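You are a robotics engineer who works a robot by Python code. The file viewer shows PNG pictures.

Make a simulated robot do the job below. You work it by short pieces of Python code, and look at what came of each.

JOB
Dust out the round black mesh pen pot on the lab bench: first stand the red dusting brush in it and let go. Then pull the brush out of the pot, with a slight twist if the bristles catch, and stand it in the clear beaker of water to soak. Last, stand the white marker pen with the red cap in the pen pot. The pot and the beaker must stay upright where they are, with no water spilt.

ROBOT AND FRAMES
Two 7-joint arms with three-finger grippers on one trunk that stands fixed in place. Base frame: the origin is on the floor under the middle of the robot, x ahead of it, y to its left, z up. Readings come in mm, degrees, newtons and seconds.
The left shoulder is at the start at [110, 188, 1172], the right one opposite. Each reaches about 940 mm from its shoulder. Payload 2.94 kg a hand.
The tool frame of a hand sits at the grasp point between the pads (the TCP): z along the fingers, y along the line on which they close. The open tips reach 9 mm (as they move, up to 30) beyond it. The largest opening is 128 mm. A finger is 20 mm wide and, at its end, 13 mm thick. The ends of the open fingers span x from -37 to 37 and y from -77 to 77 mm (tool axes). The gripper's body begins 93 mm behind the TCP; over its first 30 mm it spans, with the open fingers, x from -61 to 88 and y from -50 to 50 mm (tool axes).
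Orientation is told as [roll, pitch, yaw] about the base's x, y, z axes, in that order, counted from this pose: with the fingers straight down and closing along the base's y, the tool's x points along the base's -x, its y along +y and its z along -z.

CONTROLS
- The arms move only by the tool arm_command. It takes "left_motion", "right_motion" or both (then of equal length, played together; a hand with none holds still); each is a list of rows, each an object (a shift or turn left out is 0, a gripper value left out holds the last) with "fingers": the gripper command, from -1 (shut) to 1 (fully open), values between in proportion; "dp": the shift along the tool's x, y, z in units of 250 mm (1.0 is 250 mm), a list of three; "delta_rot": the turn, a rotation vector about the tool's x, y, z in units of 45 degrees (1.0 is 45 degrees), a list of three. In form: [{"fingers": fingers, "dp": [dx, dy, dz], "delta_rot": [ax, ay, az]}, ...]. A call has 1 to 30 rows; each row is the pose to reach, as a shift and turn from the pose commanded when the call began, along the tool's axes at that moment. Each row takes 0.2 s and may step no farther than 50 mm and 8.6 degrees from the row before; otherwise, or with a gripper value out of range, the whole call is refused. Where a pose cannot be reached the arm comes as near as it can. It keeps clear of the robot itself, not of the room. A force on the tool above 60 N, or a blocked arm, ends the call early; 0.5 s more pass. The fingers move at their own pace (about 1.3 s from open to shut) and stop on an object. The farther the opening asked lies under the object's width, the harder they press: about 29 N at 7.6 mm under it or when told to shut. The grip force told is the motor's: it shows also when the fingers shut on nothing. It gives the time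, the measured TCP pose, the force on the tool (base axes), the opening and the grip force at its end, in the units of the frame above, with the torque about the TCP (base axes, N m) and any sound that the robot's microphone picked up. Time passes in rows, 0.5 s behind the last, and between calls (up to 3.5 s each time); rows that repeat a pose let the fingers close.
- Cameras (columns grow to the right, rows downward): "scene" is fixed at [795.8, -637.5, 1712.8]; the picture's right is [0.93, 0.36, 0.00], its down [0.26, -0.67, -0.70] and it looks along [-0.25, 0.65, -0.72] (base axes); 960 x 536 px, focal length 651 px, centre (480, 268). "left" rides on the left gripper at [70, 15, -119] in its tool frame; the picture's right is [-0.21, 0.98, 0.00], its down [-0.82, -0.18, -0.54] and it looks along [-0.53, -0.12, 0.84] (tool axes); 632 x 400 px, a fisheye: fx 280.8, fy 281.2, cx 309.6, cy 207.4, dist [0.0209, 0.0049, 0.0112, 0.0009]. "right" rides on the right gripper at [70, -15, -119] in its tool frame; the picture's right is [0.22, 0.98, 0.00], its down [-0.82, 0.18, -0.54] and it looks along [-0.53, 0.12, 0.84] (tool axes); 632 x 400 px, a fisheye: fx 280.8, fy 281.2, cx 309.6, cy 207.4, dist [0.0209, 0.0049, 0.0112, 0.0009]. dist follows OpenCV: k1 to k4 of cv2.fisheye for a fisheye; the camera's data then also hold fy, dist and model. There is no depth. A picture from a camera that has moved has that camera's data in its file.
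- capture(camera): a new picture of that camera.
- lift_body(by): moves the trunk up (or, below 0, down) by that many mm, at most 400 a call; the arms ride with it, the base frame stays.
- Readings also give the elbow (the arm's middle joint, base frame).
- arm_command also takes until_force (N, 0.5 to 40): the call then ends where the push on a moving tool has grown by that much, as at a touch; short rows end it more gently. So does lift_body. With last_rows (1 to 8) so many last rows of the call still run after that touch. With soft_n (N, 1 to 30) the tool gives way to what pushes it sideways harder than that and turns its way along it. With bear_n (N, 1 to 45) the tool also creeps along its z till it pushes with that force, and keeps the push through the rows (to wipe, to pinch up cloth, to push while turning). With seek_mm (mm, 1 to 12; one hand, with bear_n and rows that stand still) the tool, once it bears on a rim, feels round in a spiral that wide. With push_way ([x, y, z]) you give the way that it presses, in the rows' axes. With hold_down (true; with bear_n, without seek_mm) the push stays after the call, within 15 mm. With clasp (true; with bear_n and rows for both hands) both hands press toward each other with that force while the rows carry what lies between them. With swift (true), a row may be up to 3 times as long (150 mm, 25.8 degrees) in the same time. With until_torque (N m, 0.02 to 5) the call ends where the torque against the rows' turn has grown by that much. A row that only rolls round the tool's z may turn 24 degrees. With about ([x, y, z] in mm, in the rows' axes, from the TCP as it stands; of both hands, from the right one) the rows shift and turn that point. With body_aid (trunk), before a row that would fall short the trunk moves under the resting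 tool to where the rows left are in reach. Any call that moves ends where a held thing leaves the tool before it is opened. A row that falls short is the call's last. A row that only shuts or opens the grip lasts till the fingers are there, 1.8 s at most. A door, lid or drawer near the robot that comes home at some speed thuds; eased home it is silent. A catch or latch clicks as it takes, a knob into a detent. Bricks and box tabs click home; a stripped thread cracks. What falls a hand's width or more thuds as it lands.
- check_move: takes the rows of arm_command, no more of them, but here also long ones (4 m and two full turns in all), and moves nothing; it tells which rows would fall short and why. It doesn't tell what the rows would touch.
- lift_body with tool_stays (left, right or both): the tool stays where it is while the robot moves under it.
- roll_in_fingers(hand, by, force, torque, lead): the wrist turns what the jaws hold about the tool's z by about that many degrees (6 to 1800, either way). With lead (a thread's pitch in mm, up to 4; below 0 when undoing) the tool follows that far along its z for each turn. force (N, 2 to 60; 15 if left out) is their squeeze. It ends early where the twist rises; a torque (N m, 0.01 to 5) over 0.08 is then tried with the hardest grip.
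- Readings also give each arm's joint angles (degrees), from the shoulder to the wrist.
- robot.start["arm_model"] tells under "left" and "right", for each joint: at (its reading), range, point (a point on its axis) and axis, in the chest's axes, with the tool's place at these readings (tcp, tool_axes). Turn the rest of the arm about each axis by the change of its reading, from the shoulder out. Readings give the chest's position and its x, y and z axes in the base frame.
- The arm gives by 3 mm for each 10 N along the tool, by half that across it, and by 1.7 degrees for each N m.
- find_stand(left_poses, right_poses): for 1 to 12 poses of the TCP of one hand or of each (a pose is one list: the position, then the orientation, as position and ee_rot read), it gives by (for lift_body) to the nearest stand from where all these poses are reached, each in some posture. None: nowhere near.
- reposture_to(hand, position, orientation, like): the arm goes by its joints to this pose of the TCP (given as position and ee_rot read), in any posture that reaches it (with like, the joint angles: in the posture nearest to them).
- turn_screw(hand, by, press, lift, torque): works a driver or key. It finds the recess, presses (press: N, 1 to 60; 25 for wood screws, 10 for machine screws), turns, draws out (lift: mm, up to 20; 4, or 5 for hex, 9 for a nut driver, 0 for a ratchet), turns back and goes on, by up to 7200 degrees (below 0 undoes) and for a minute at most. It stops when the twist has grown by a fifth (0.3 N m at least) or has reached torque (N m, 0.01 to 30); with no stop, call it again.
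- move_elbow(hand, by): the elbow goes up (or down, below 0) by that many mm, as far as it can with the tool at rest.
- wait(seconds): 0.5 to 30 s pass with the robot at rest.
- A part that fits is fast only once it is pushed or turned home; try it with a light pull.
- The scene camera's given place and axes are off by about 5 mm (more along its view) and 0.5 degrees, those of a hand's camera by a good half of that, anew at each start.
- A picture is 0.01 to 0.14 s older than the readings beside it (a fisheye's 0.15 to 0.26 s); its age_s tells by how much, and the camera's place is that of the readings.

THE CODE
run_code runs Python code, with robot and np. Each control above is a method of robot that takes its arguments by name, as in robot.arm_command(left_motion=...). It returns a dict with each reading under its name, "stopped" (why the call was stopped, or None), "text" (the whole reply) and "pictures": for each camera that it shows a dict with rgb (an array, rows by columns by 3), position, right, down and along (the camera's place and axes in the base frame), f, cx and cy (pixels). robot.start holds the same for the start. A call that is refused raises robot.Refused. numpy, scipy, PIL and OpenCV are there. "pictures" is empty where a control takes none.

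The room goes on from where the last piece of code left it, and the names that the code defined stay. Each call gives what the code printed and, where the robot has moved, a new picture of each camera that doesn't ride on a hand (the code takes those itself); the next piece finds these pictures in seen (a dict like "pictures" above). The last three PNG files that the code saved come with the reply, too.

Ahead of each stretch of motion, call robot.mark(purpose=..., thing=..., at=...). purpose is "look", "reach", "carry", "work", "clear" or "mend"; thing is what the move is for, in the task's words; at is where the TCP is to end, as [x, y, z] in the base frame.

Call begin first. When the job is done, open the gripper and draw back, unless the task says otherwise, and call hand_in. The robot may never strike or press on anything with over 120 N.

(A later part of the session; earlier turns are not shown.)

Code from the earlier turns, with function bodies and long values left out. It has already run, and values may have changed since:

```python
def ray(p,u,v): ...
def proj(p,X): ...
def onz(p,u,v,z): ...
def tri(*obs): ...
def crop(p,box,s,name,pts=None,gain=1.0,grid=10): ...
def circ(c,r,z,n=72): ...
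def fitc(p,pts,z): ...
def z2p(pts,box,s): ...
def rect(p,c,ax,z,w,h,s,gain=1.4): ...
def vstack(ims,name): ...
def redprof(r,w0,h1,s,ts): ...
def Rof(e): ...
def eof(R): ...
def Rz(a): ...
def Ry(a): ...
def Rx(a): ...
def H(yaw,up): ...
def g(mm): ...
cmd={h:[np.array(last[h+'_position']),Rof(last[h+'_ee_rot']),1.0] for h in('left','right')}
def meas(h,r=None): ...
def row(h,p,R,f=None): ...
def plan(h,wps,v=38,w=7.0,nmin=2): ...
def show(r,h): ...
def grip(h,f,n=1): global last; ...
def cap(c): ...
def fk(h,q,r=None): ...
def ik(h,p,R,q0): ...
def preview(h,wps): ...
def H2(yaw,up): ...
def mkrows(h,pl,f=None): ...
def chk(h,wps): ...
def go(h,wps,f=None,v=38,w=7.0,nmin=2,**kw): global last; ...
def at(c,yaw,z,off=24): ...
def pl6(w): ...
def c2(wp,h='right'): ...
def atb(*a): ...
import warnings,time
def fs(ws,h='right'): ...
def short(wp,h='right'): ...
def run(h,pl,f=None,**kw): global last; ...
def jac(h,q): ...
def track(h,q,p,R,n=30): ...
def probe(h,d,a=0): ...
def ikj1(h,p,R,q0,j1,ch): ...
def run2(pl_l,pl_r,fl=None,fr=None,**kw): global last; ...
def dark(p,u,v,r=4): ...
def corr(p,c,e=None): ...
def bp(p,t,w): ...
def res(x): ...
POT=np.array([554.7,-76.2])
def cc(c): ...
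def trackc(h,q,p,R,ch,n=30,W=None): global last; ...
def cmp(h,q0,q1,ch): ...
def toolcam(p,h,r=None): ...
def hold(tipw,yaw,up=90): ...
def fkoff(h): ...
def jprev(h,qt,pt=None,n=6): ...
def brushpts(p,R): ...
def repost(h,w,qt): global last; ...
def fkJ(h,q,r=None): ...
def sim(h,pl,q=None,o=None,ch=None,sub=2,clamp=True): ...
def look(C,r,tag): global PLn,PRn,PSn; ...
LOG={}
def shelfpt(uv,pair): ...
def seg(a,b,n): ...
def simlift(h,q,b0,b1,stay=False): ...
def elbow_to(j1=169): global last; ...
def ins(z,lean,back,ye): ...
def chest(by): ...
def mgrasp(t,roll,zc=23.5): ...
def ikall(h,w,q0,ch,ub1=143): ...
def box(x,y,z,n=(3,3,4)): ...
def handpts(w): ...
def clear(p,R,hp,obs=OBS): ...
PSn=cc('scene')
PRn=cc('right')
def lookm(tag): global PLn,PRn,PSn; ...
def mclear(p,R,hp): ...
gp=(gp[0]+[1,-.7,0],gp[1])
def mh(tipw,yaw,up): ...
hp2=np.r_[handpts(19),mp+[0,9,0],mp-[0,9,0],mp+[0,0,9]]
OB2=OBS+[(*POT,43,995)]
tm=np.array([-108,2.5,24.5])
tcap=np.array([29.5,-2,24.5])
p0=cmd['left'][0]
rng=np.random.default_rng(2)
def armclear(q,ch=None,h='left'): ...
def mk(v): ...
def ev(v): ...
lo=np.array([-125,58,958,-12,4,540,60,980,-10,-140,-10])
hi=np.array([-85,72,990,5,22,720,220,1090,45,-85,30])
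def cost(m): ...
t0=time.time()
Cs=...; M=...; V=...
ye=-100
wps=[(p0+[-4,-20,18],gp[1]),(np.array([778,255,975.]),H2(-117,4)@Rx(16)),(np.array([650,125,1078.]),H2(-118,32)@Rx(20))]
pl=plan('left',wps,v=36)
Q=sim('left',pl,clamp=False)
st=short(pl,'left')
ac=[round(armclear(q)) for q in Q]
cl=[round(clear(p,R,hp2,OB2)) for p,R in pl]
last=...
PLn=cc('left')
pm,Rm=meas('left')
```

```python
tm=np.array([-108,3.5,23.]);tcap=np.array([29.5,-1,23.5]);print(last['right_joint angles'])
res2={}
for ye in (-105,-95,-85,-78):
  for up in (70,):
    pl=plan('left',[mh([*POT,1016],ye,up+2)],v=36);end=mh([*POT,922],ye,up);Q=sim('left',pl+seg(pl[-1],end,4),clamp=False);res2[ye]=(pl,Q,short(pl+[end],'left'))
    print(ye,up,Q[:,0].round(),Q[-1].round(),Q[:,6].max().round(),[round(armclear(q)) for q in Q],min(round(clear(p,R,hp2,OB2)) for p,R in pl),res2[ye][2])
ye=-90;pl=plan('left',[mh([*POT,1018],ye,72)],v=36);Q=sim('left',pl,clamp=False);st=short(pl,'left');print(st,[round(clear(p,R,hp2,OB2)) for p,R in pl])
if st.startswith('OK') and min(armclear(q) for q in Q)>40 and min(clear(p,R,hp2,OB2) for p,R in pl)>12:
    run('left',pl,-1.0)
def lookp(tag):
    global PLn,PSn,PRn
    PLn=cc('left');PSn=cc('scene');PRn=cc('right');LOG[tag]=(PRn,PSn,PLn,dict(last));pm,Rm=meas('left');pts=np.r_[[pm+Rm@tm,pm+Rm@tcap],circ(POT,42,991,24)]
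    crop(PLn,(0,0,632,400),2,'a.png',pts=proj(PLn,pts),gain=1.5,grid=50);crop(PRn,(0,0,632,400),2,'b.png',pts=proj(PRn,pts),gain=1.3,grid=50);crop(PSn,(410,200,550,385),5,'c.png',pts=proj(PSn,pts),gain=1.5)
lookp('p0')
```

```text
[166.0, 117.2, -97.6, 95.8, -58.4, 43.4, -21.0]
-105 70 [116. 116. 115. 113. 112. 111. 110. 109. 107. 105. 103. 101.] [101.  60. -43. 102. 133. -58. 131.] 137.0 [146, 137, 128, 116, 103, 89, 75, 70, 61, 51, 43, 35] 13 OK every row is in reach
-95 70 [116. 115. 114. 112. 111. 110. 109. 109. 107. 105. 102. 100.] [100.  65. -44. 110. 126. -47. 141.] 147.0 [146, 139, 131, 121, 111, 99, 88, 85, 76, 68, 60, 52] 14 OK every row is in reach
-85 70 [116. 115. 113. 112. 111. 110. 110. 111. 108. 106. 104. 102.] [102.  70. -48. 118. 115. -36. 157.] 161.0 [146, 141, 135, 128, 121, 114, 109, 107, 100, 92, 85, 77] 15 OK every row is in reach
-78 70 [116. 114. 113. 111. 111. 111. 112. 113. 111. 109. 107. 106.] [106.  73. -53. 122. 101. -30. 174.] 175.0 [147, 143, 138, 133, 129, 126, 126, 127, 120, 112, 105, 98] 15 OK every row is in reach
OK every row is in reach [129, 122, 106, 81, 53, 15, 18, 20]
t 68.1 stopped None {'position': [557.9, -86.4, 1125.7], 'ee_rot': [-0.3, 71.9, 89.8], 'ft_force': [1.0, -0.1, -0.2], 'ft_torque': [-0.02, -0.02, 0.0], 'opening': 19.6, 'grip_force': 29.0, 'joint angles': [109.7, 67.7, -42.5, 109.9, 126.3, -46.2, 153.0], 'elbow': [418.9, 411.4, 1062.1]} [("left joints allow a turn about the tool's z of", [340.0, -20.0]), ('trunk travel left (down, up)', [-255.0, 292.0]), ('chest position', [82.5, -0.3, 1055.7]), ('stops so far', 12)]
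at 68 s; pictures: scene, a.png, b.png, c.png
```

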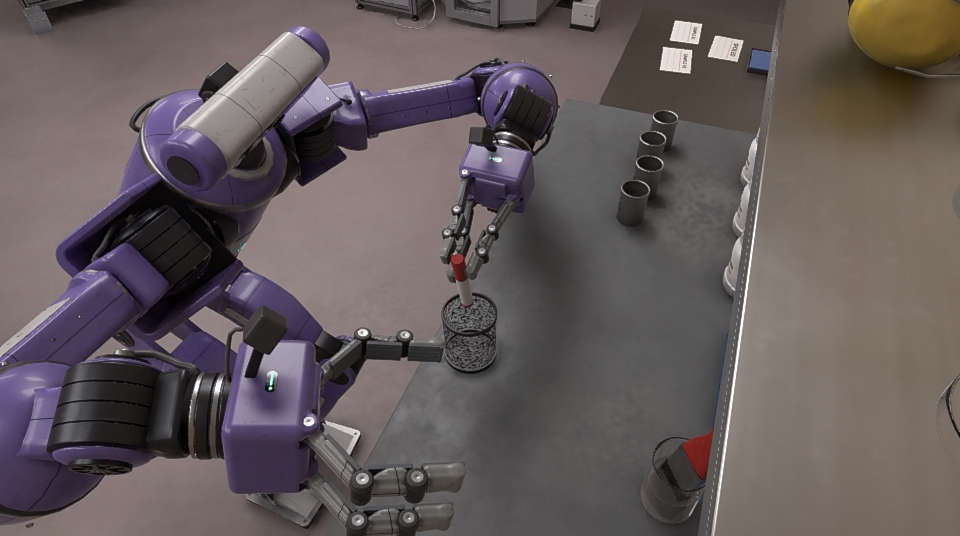

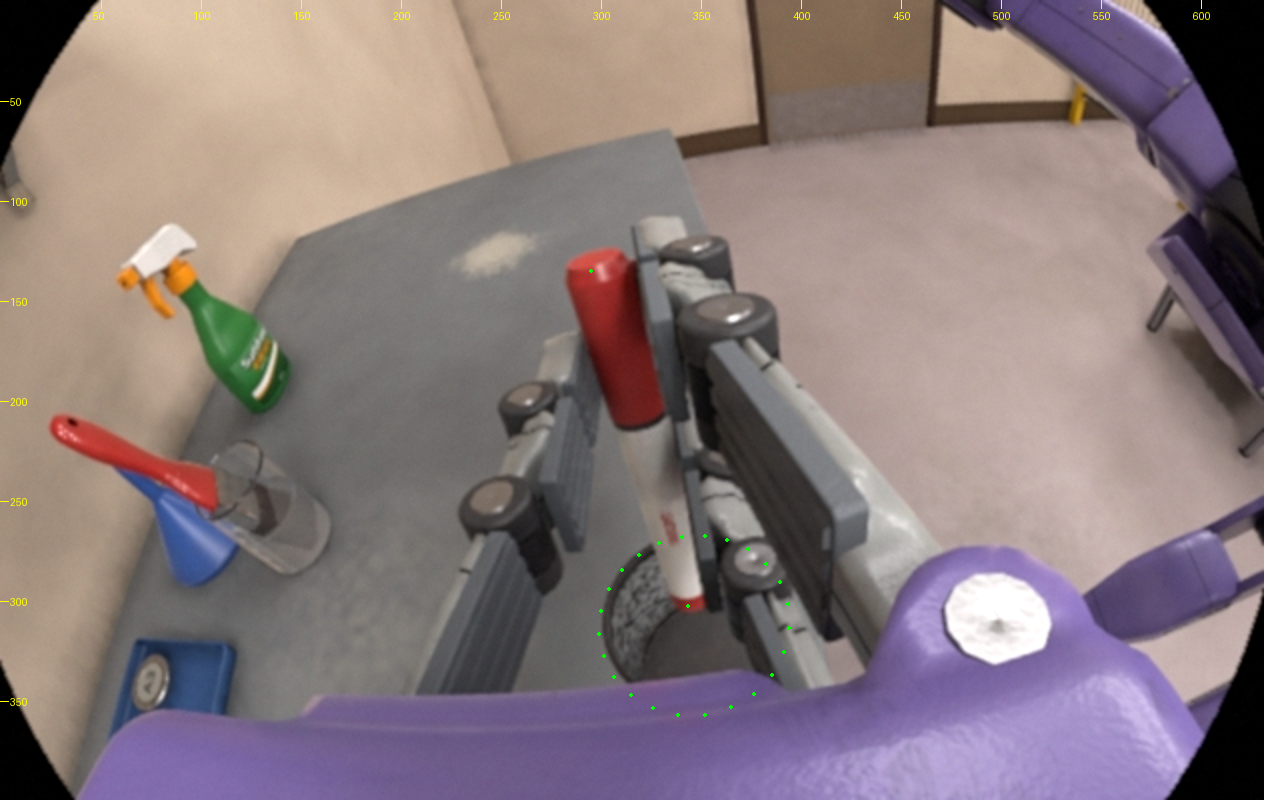

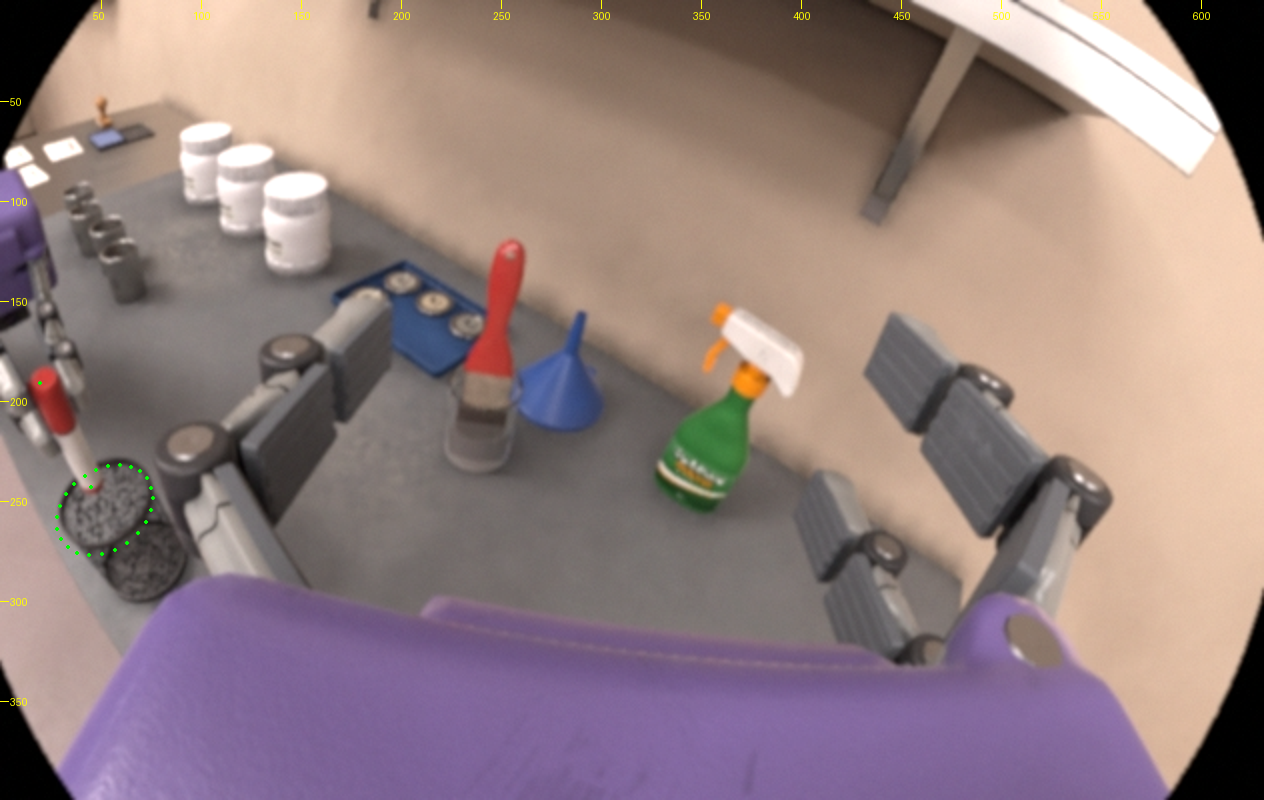

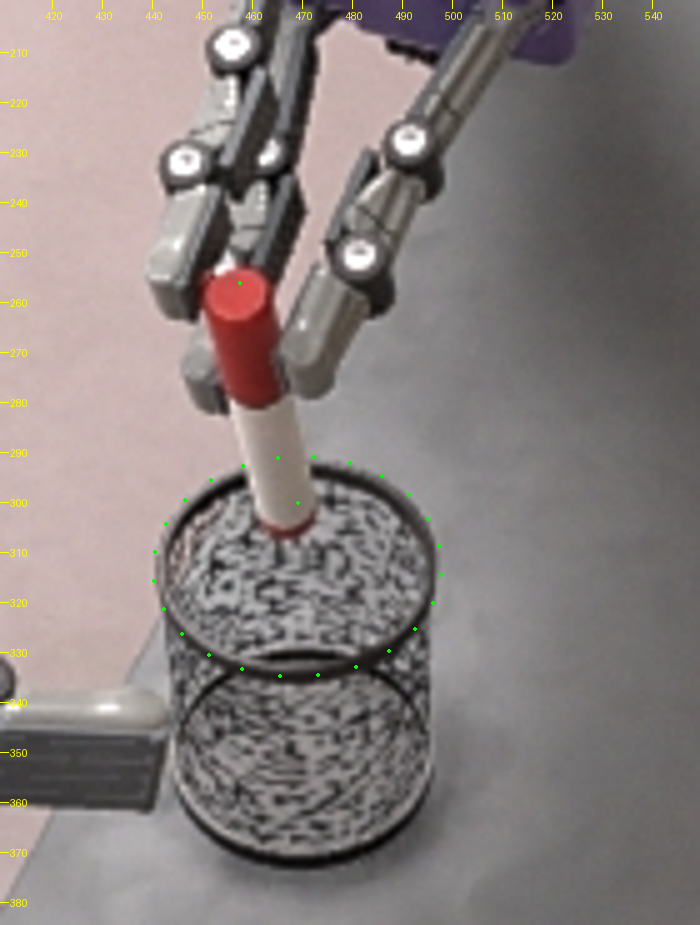

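```python
tm=np.array([-108,5,24.5]);tcap=np.array([29.5,-1,24.5]);mp=np.array([tm+(tcap-tm)*s for s in np.linspace(0,1,15)])
def wall(X): 
    r=np.hypot(X[:,0]-POT[0],X[:,1]-POT[1]);return np.hypot(np.maximum(np.abs(r-40)-2.3,0),np.maximum(X[:,2]-994,0)).min()
hA=np.r_[handpts(19.5),handpts(32)];best=[]
for up in (78,74,70,66):
    b=None
    for dx in range(-4,21,4):
        for dy in range(0,26,4):
            for z in range(904,945,2):
                p,R=mh([POT[0]+dx,POT[1]+dy,z],ye,up)
                if wall(p+hA@R.T)>=5 and wall(p+mp@R.T)>=14:
                    if b is None or z<b[0]:b=(z,dx,dy,up)
                    break
    best.append(b)
print(best)
```

```text
[(922, 12, 0, 78), (920, 12, 4, 74), (920, 4, 8, 70), (918, 8, 16, 66)]
at 68 s; pictures: none, as the robot has not moved
```

```python
E=np.array([POT[0]+8,POT[1]+8]);end=mh([*E,921],ye,72);print(wall(end[0]+hA@end[1].T),wall(end[0]+mp@end[1].T))
pl=plan('left',[mh([*E,990],ye,72),mh([*E,938],ye,72)],v=25);Q=sim('left',pl+[end],clamp=False);st=short(pl+[end],'left');print(st,armclear(Q[-1]))
robot.mark(purpose='carry',thing='white marker pen into the pen pot',at=list(map(float,end[0])))
if st.startswith('OK'):
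    r=run('left',pl,-1.0)
    if not r['stopped']: r=run('left',[mh([*E,z],ye,72) for z in(934,930,926,923,921)],-1.0,until_force=2.5)
pm,Rm=meas('left');print('tail',pm+Rm@tm,wall(pm+hA@Rm.T))
lookp('p1')
```

```text
6.443782748656076 17.892538440970775
OK every row is in reach 58.78528457209296
t 69.4 stopped None {'position': [567.0, -78.2, 1046.5], 'ee_rot': [-0.5, 72.0, 89.5], 'ft_force': [-0.2, 0.3, -0.2], 'ft_torque': [-0.01, -0.03, 0.01], 'opening': 19.6, 'grip_force': 29.4, 'joint angles': [99.4, 67.3, -42.3, 111.6, 124.7, -43.3, 145.0], 'elbow': [408.5, 425.6, 1017.8]} [("left joints allow a turn about the tool's z of", [330.0, -40.0]), ('trunk travel left (down, up)', [-255.0, 292.0]), ('chest position', [82.4, -0.2, 1055.7]), ('stops so far', 12)]
t 70.8 stopped None {'position': [567.4, -78.2, 1029.8], 'ee_rot': [-0.5, 72.0, 89.6], 'ft_force': [-0.6, 0.7, 0.3], 'ft_torque': [-0.02, -0.02, -0.01], 'opening': 19.6, 'grip_force': 28.9, 'joint angles': [97.4, 66.9, -42.6, 112.0, 124.0, -42.4, 143.6], 'elbow': [403.0, 426.4, 1004.8]} [("left joints allow a turn about the tool's z of", [330.0, -40.0]), ('trunk travel left (down, up)', [-255.0, 292.0]), ('chest position', [82.5, -0.3, 1055.6]), ('stops so far', 12)]
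tail [562.68 -68.13 919.5 ] 4.858748679482346
at 71 s; pictures: scene, a.png, b.png, c.png
```

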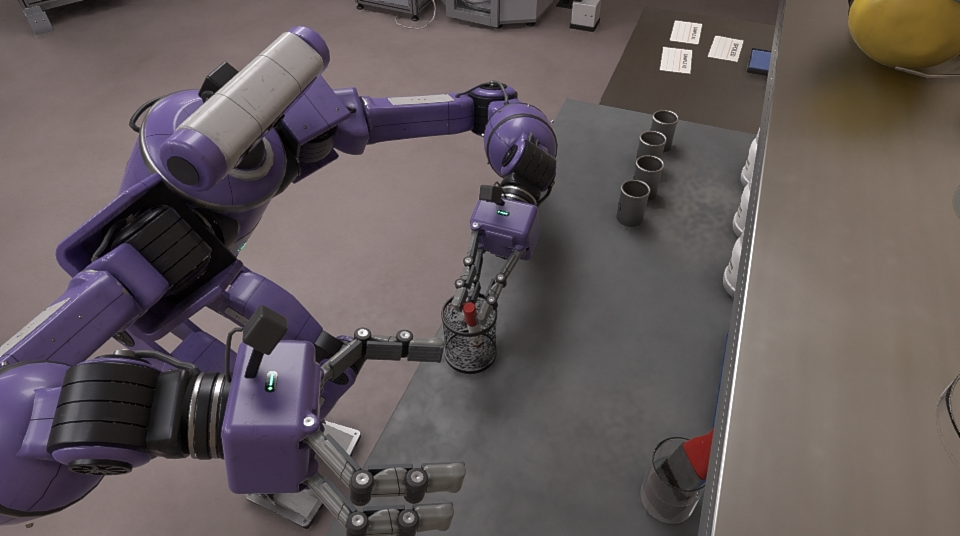

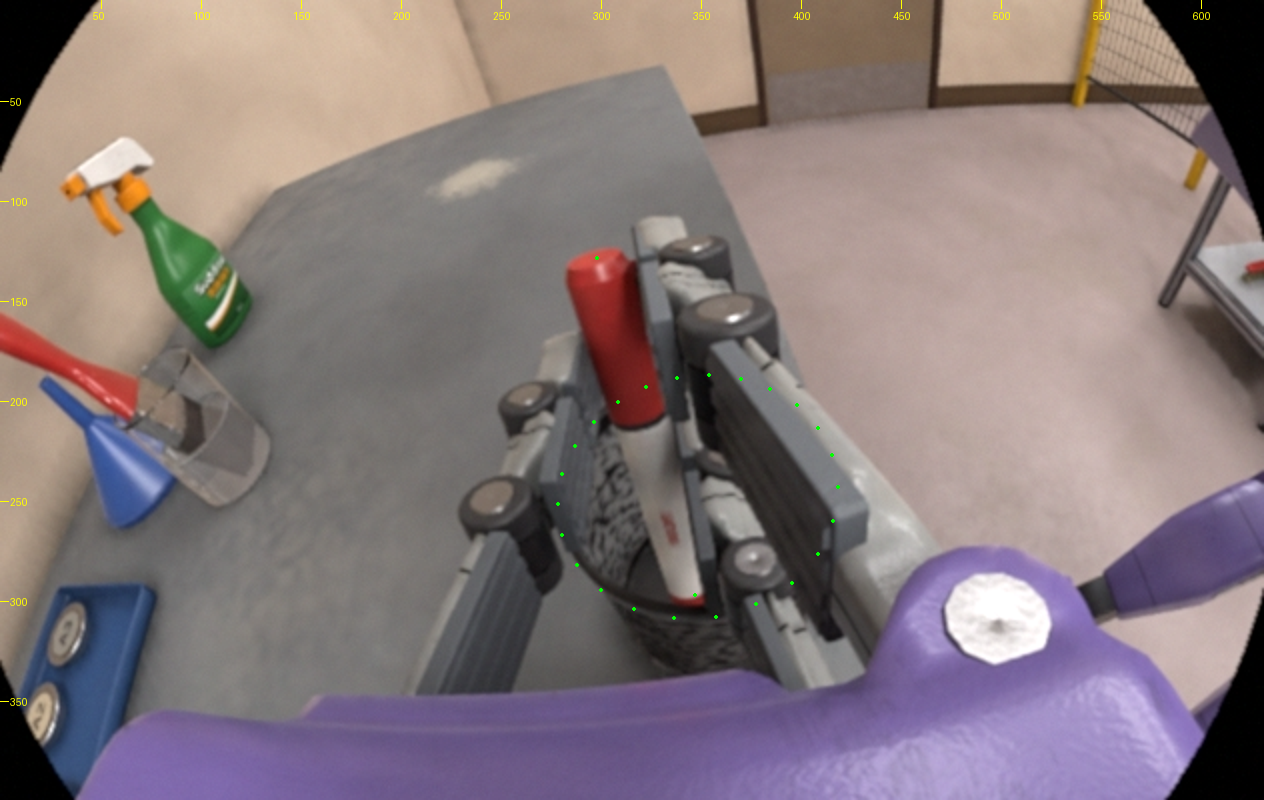

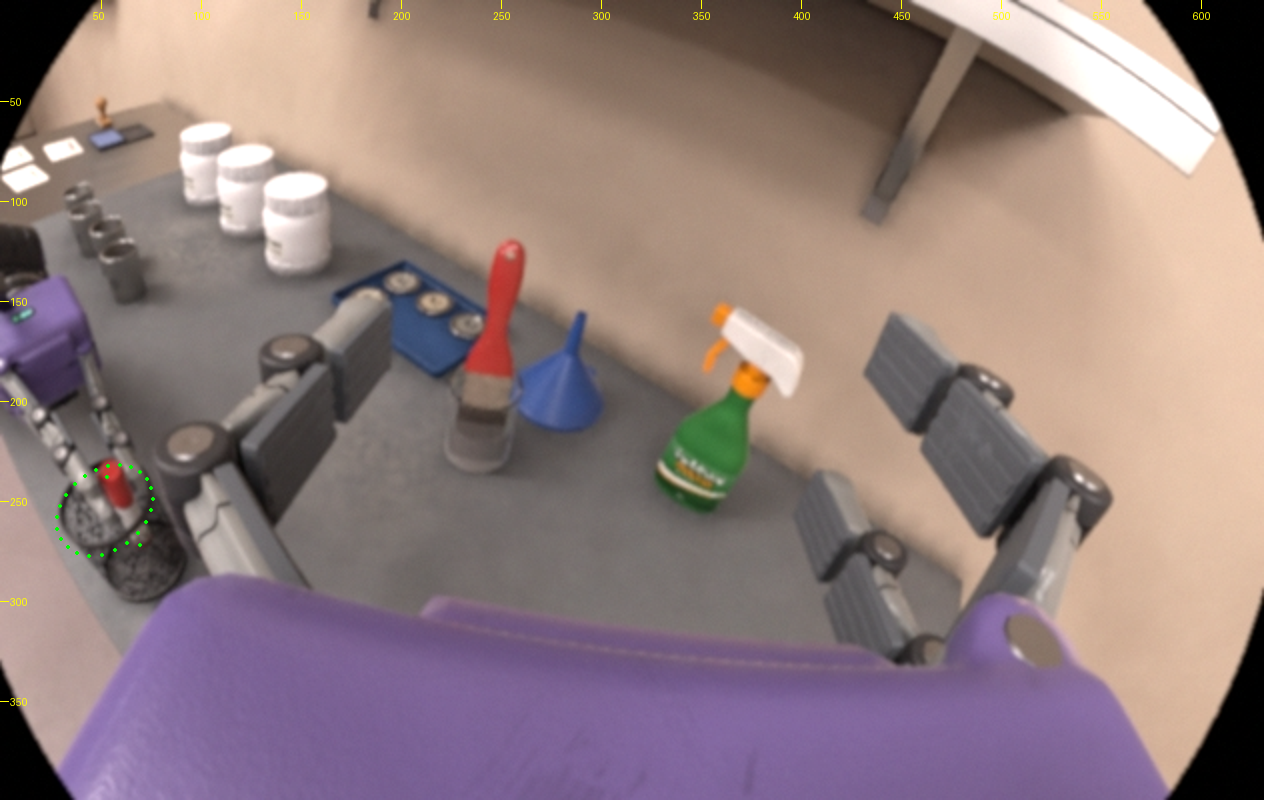

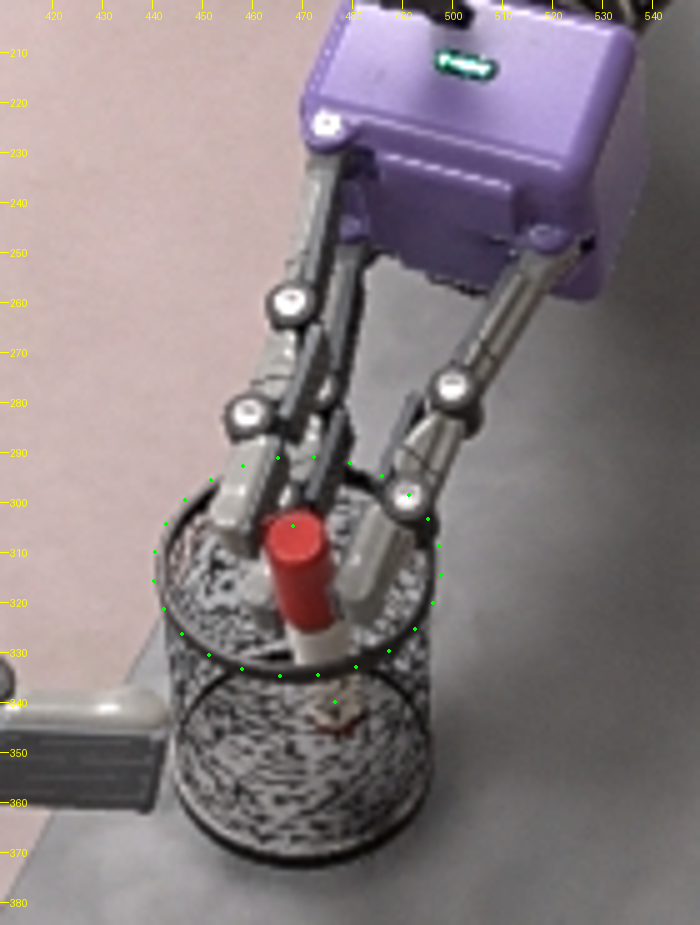

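```python
print(cmd['left'])
lookp('pre')
```

```text
[array([ 567.7 ,  -78.27, 1031.29]), array([[ 0.  , -1.  ,  0.  ],
       [-0.31, -0.  , -0.95],
       [ 0.95,  0.  , -0.31]]), -1.0]
at 71 s; pictures: a.png, b.png, c.png
```

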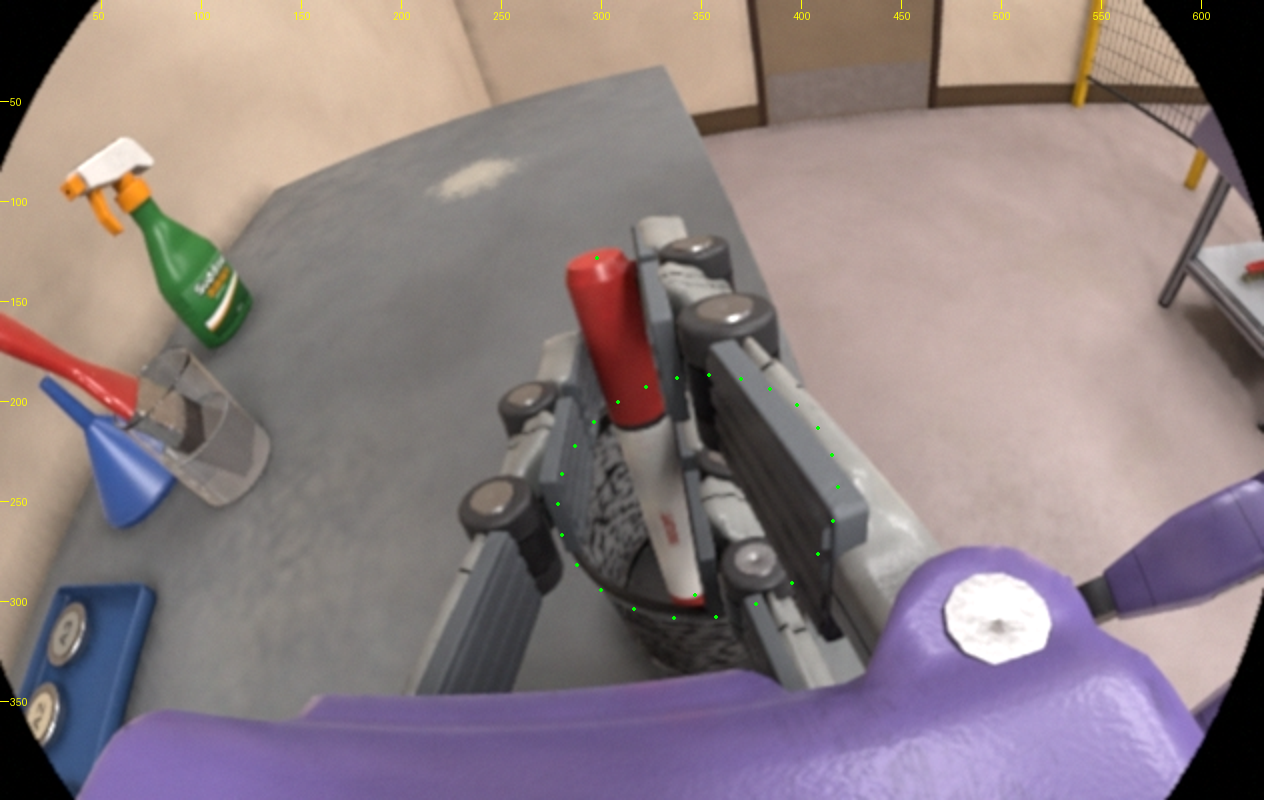

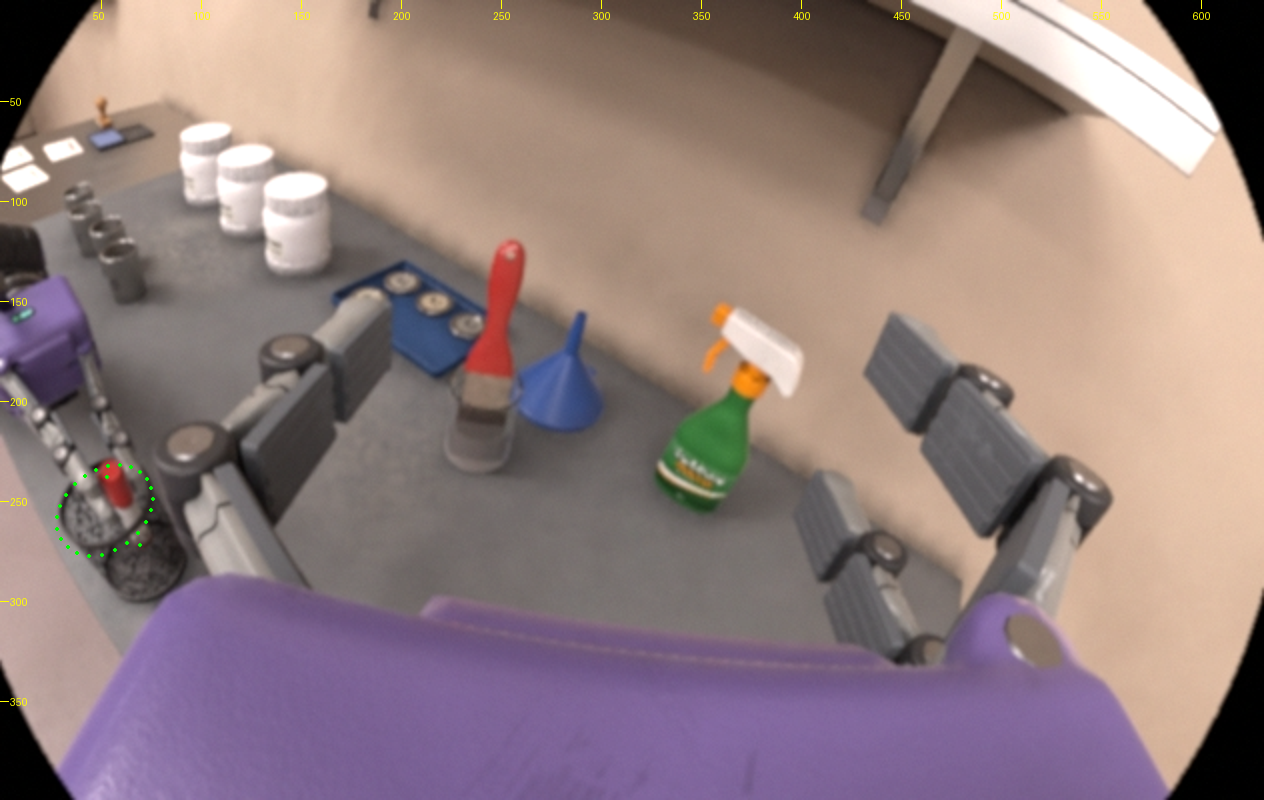

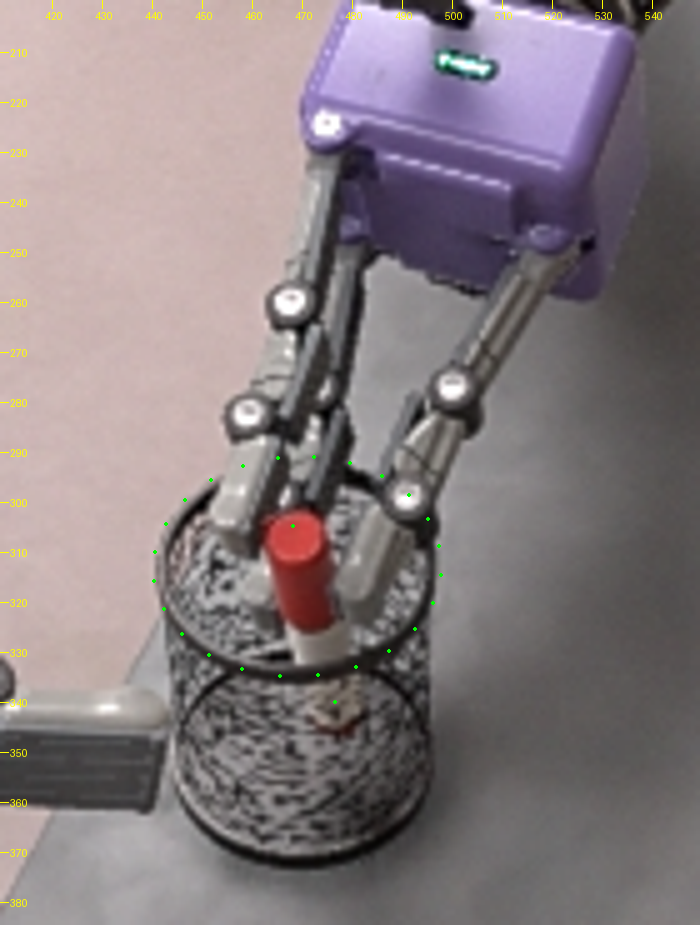

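```python
p0,R0=cmd['left'][0].copy(),cmd['left'][1].copy()
pm,Rm=meas('left');print('tail',pm+Rm@tm,'cap',pm+Rm@tcap, 'tm',tm,'tcap',tcap)
for endp in ([570,70,1095],[570,100,1110],[570,90,1140],[580,120,1150],[600,100,1130]):
    w1=p0+np.array([0,0,14])-35*R0[:,2]
    pl=plan('left',[(w1,R0),(endp,R0)],v=28)
    Q=sim('left',pl,clamp=False)
    print(endp,len(pl),short(pl,'left'))
    print(np.round(Q[[0,len(pl)//2,-1]],0), 'arm',round(min(armclear(q) for q in Q)), 'wall32',[round(wall(p+handpts(32)@R.T)) for p,R in pl])
```

```text
tail [ 557.55 -184.65 1000.45] cap [ 599.78  -58.37 1035.27] tm [-108.     5.    24.5] tcap [29.5 -1.  24.5]
[570, 70, 1095] 7 OK every row is in reach
[[ 98.  68. -42. 112. 125. -43. 143.]
 [ 93.  76. -32. 110. 136. -52. 138.]
 [ 88.  82. -25. 106. 144. -59. 131.]] arm 60 wall32 [9, 20, 28, 45, 70, 95, 104]
[570, 100, 1110] 9 OK every row is in reach
[[ 97.  68. -42. 112. 125. -43. 143.]
 [ 93.  77. -31. 109. 138. -54. 137.]
 [ 86.  85. -23. 103. 147. -63. 129.]] arm 59 wall32 [9, 18, 26, 39, 58, 82, 106, 129, 137]
[570, 90, 1140] 9 OK every row is in reach
[[ 97.  68. -42. 112. 125. -43. 143.]
 [ 94.  77. -31. 109. 138. -54. 138.]
 [ 92.  84. -24. 102. 146. -64. 134.]] arm 59 wall32 [9, 17, 29, 44, 66, 90, 115, 139, 148]
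[580, 120, 1150] 10 OK every row is in reach
[[ 97.  68. -42. 112. 125. -43. 143.]
 [ 93.  79. -29. 106. 141. -58. 136.]
 [ 92.  84. -23.  97. 148. -69. 131.]] arm 59 wall32 [9, 18, 29, 45, 67, 92, 118, 144, 168, 177]
[600, 100, 1130] 9 OK every row is in reach
[[ 97.  68. -42. 112. 125. -43. 143.]
 [ 94.  77. -31. 107. 138. -55. 137.]
 [ 93.  81. -26.  96. 145. -68. 131.]] arm 59 wall32 [9, 18, 29, 44, 67, 91, 117, 141, 149]
at 71 s; pictures: scene
```

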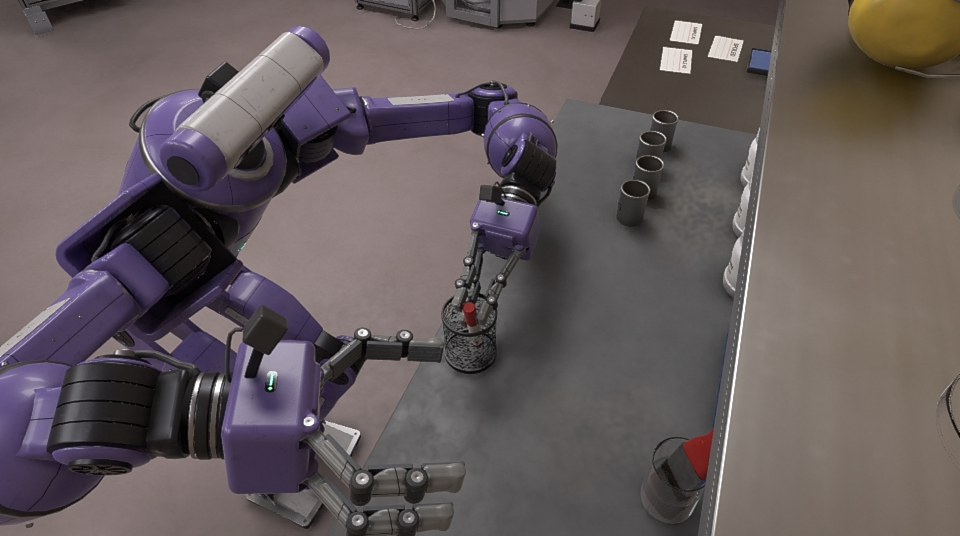

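```python
R0=np.diag([-1.,1,-1])
pL,RL_=cmd['left'][0].copy(),cmd['left'][1].copy()
assert np.allclose(H2(-90,72),RL_,atol=1e-6)
pm,Rm=meas('left');print('tail',pm+Rm@tm,'cap',pm+Rm@tcap)
assert abs((pm+Rm@tm)[2]-920)<4
ENDL=[570.,100.,1125.]
robot.mark(purpose='clear',thing='white marker pen standing in the pen pot',at=ENDL)
grip('left',g(32),1)
lookp('released')
```

```text
tail [562.68 -68.13 919.5 ] cap [ 568.39 -110.62 1050.29]
t 71.8 stopped None {'position': [567.4, -78.3, 1029.7], 'ee_rot': [-0.4, 72.0, 89.6], 'ft_force': [-0.3, -0.1, -0.2], 'mean force': [-0.06, 0.39, -0.18], 'ft_torque': [0.03, -0.01, 0.0], 'opening': 31.8, 'grip_force': 0.1, 'joint angles': [97.4, 66.9, -42.6, 112.0, 124.0, -42.4, 143.6], 'elbow': [403.0, 426.4, 1004.8]} [("left joints allow a turn about the tool's z of", [330.0, -40.0]), ('trunk travel left (down, up)', [-255.0, 292.0]), ('chest position', [82.5, -0.3, 1055.6]), ('stops so far', 12)]
at 72 s; pictures: scene, a.png, b.png, c.png
```

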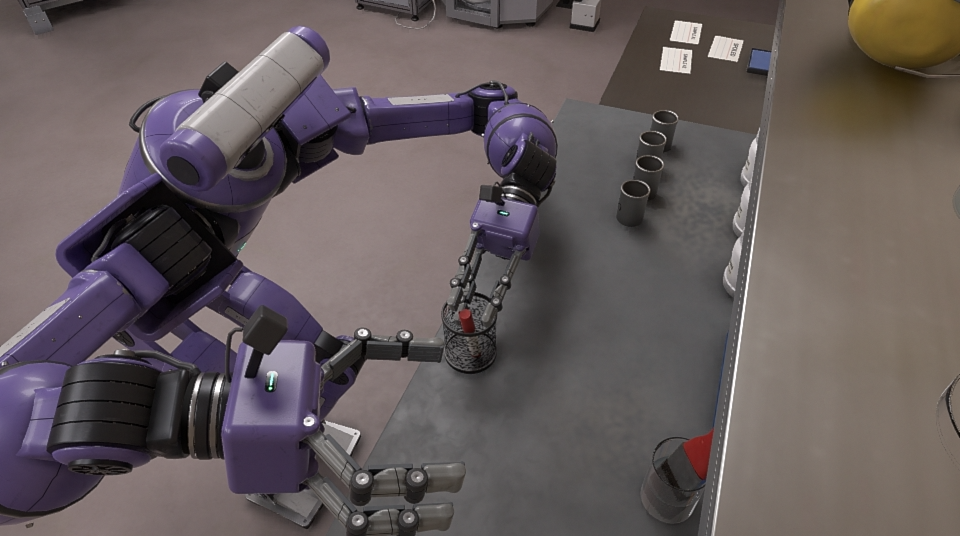

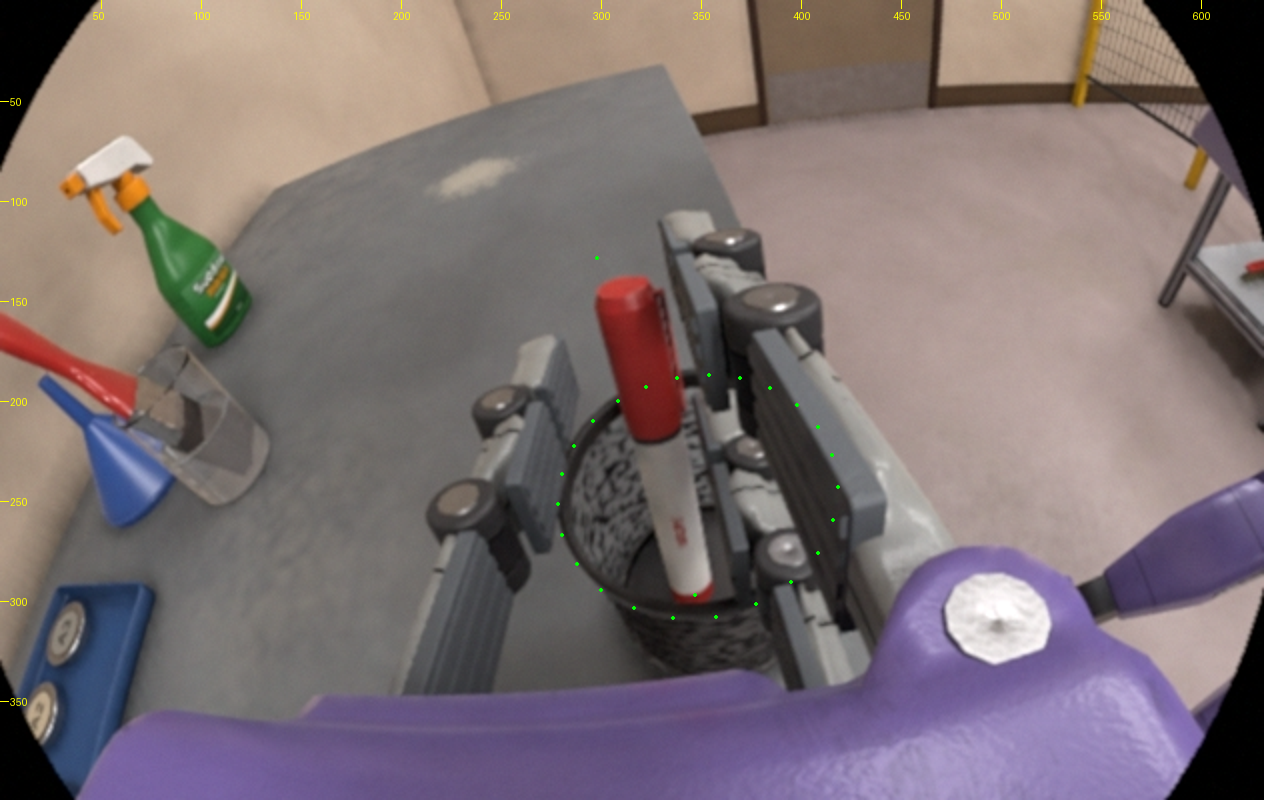

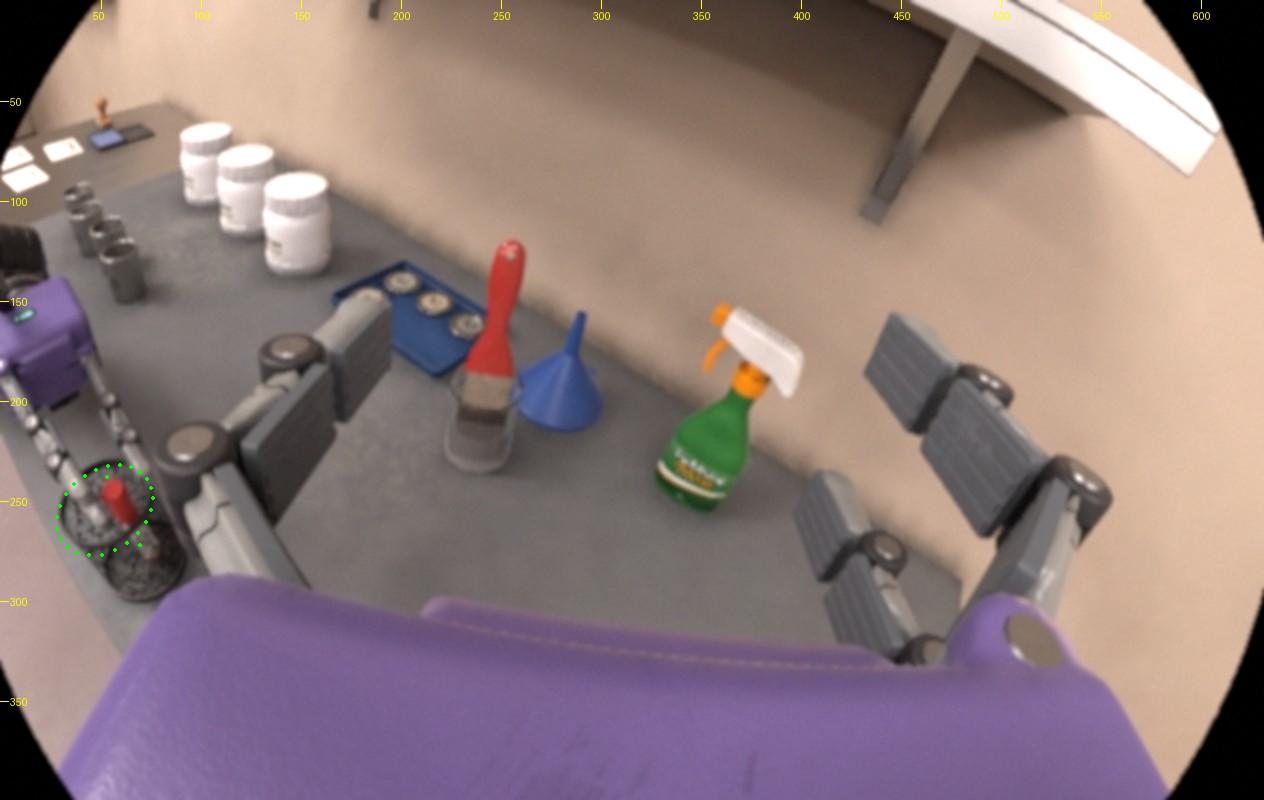

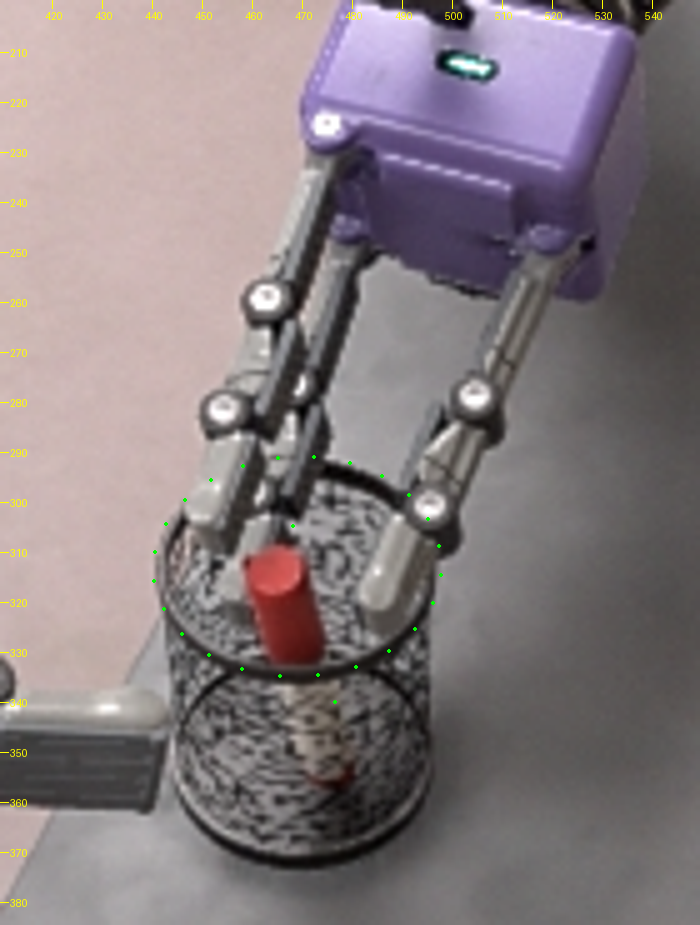

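```python
wL=pL+np.array([0,0,14])-35*RL_[:,2]
plL=plan('left',[(wL,RL_),(ENDL,RL_)],v=28)
fL=[g(32)]*3+[1.0]*(len(plL)-3)
QL=sim('left',plL,clamp=False)
print(short(plL,'left'),np.round(QL[-1]),min(armclear(q_) for q_ in QL),[round(wall(p_+handpts(32 if i_<3 else 128)@R_.T)) for i_,(p_,R_) in enumerate(plL)])
assert short(plL,'left').startswith('OK')
run('left',plL,fL)
lookp('final')
```

```text
OK every row is in reach [ 88.  85. -23. 103. 147. -64. 131.] 59.16719846858467 [9, 18, 28, 67, 90, 114, 139, 163, 171]
t 74.0 stopped None {'position': [570.2, 100.4, 1122.8], 'ee_rot': [-0.9, 72.0, 89.4], 'ft_force': [-0.1, 0.0, -0.3], 'ft_torque': [-0.02, 0.0, 0.02], 'opening': 127.8, 'grip_force': 0.0, 'joint angles': [87.9, 84.9, -22.5, 102.9, 147.5, -64.0, 130.6], 'elbow': [321.5, 504.9, 1053.4]} [("left joints allow a turn about the tool's z of", [330.0, -30.0]), ('trunk travel left (down, up)', [-255.0, 292.0]), ('chest position', [82.1, -0.3, 1054.5]), ('stops so far', 12)]
at 74 s; pictures: scene, a.png, b.png, c.png
```

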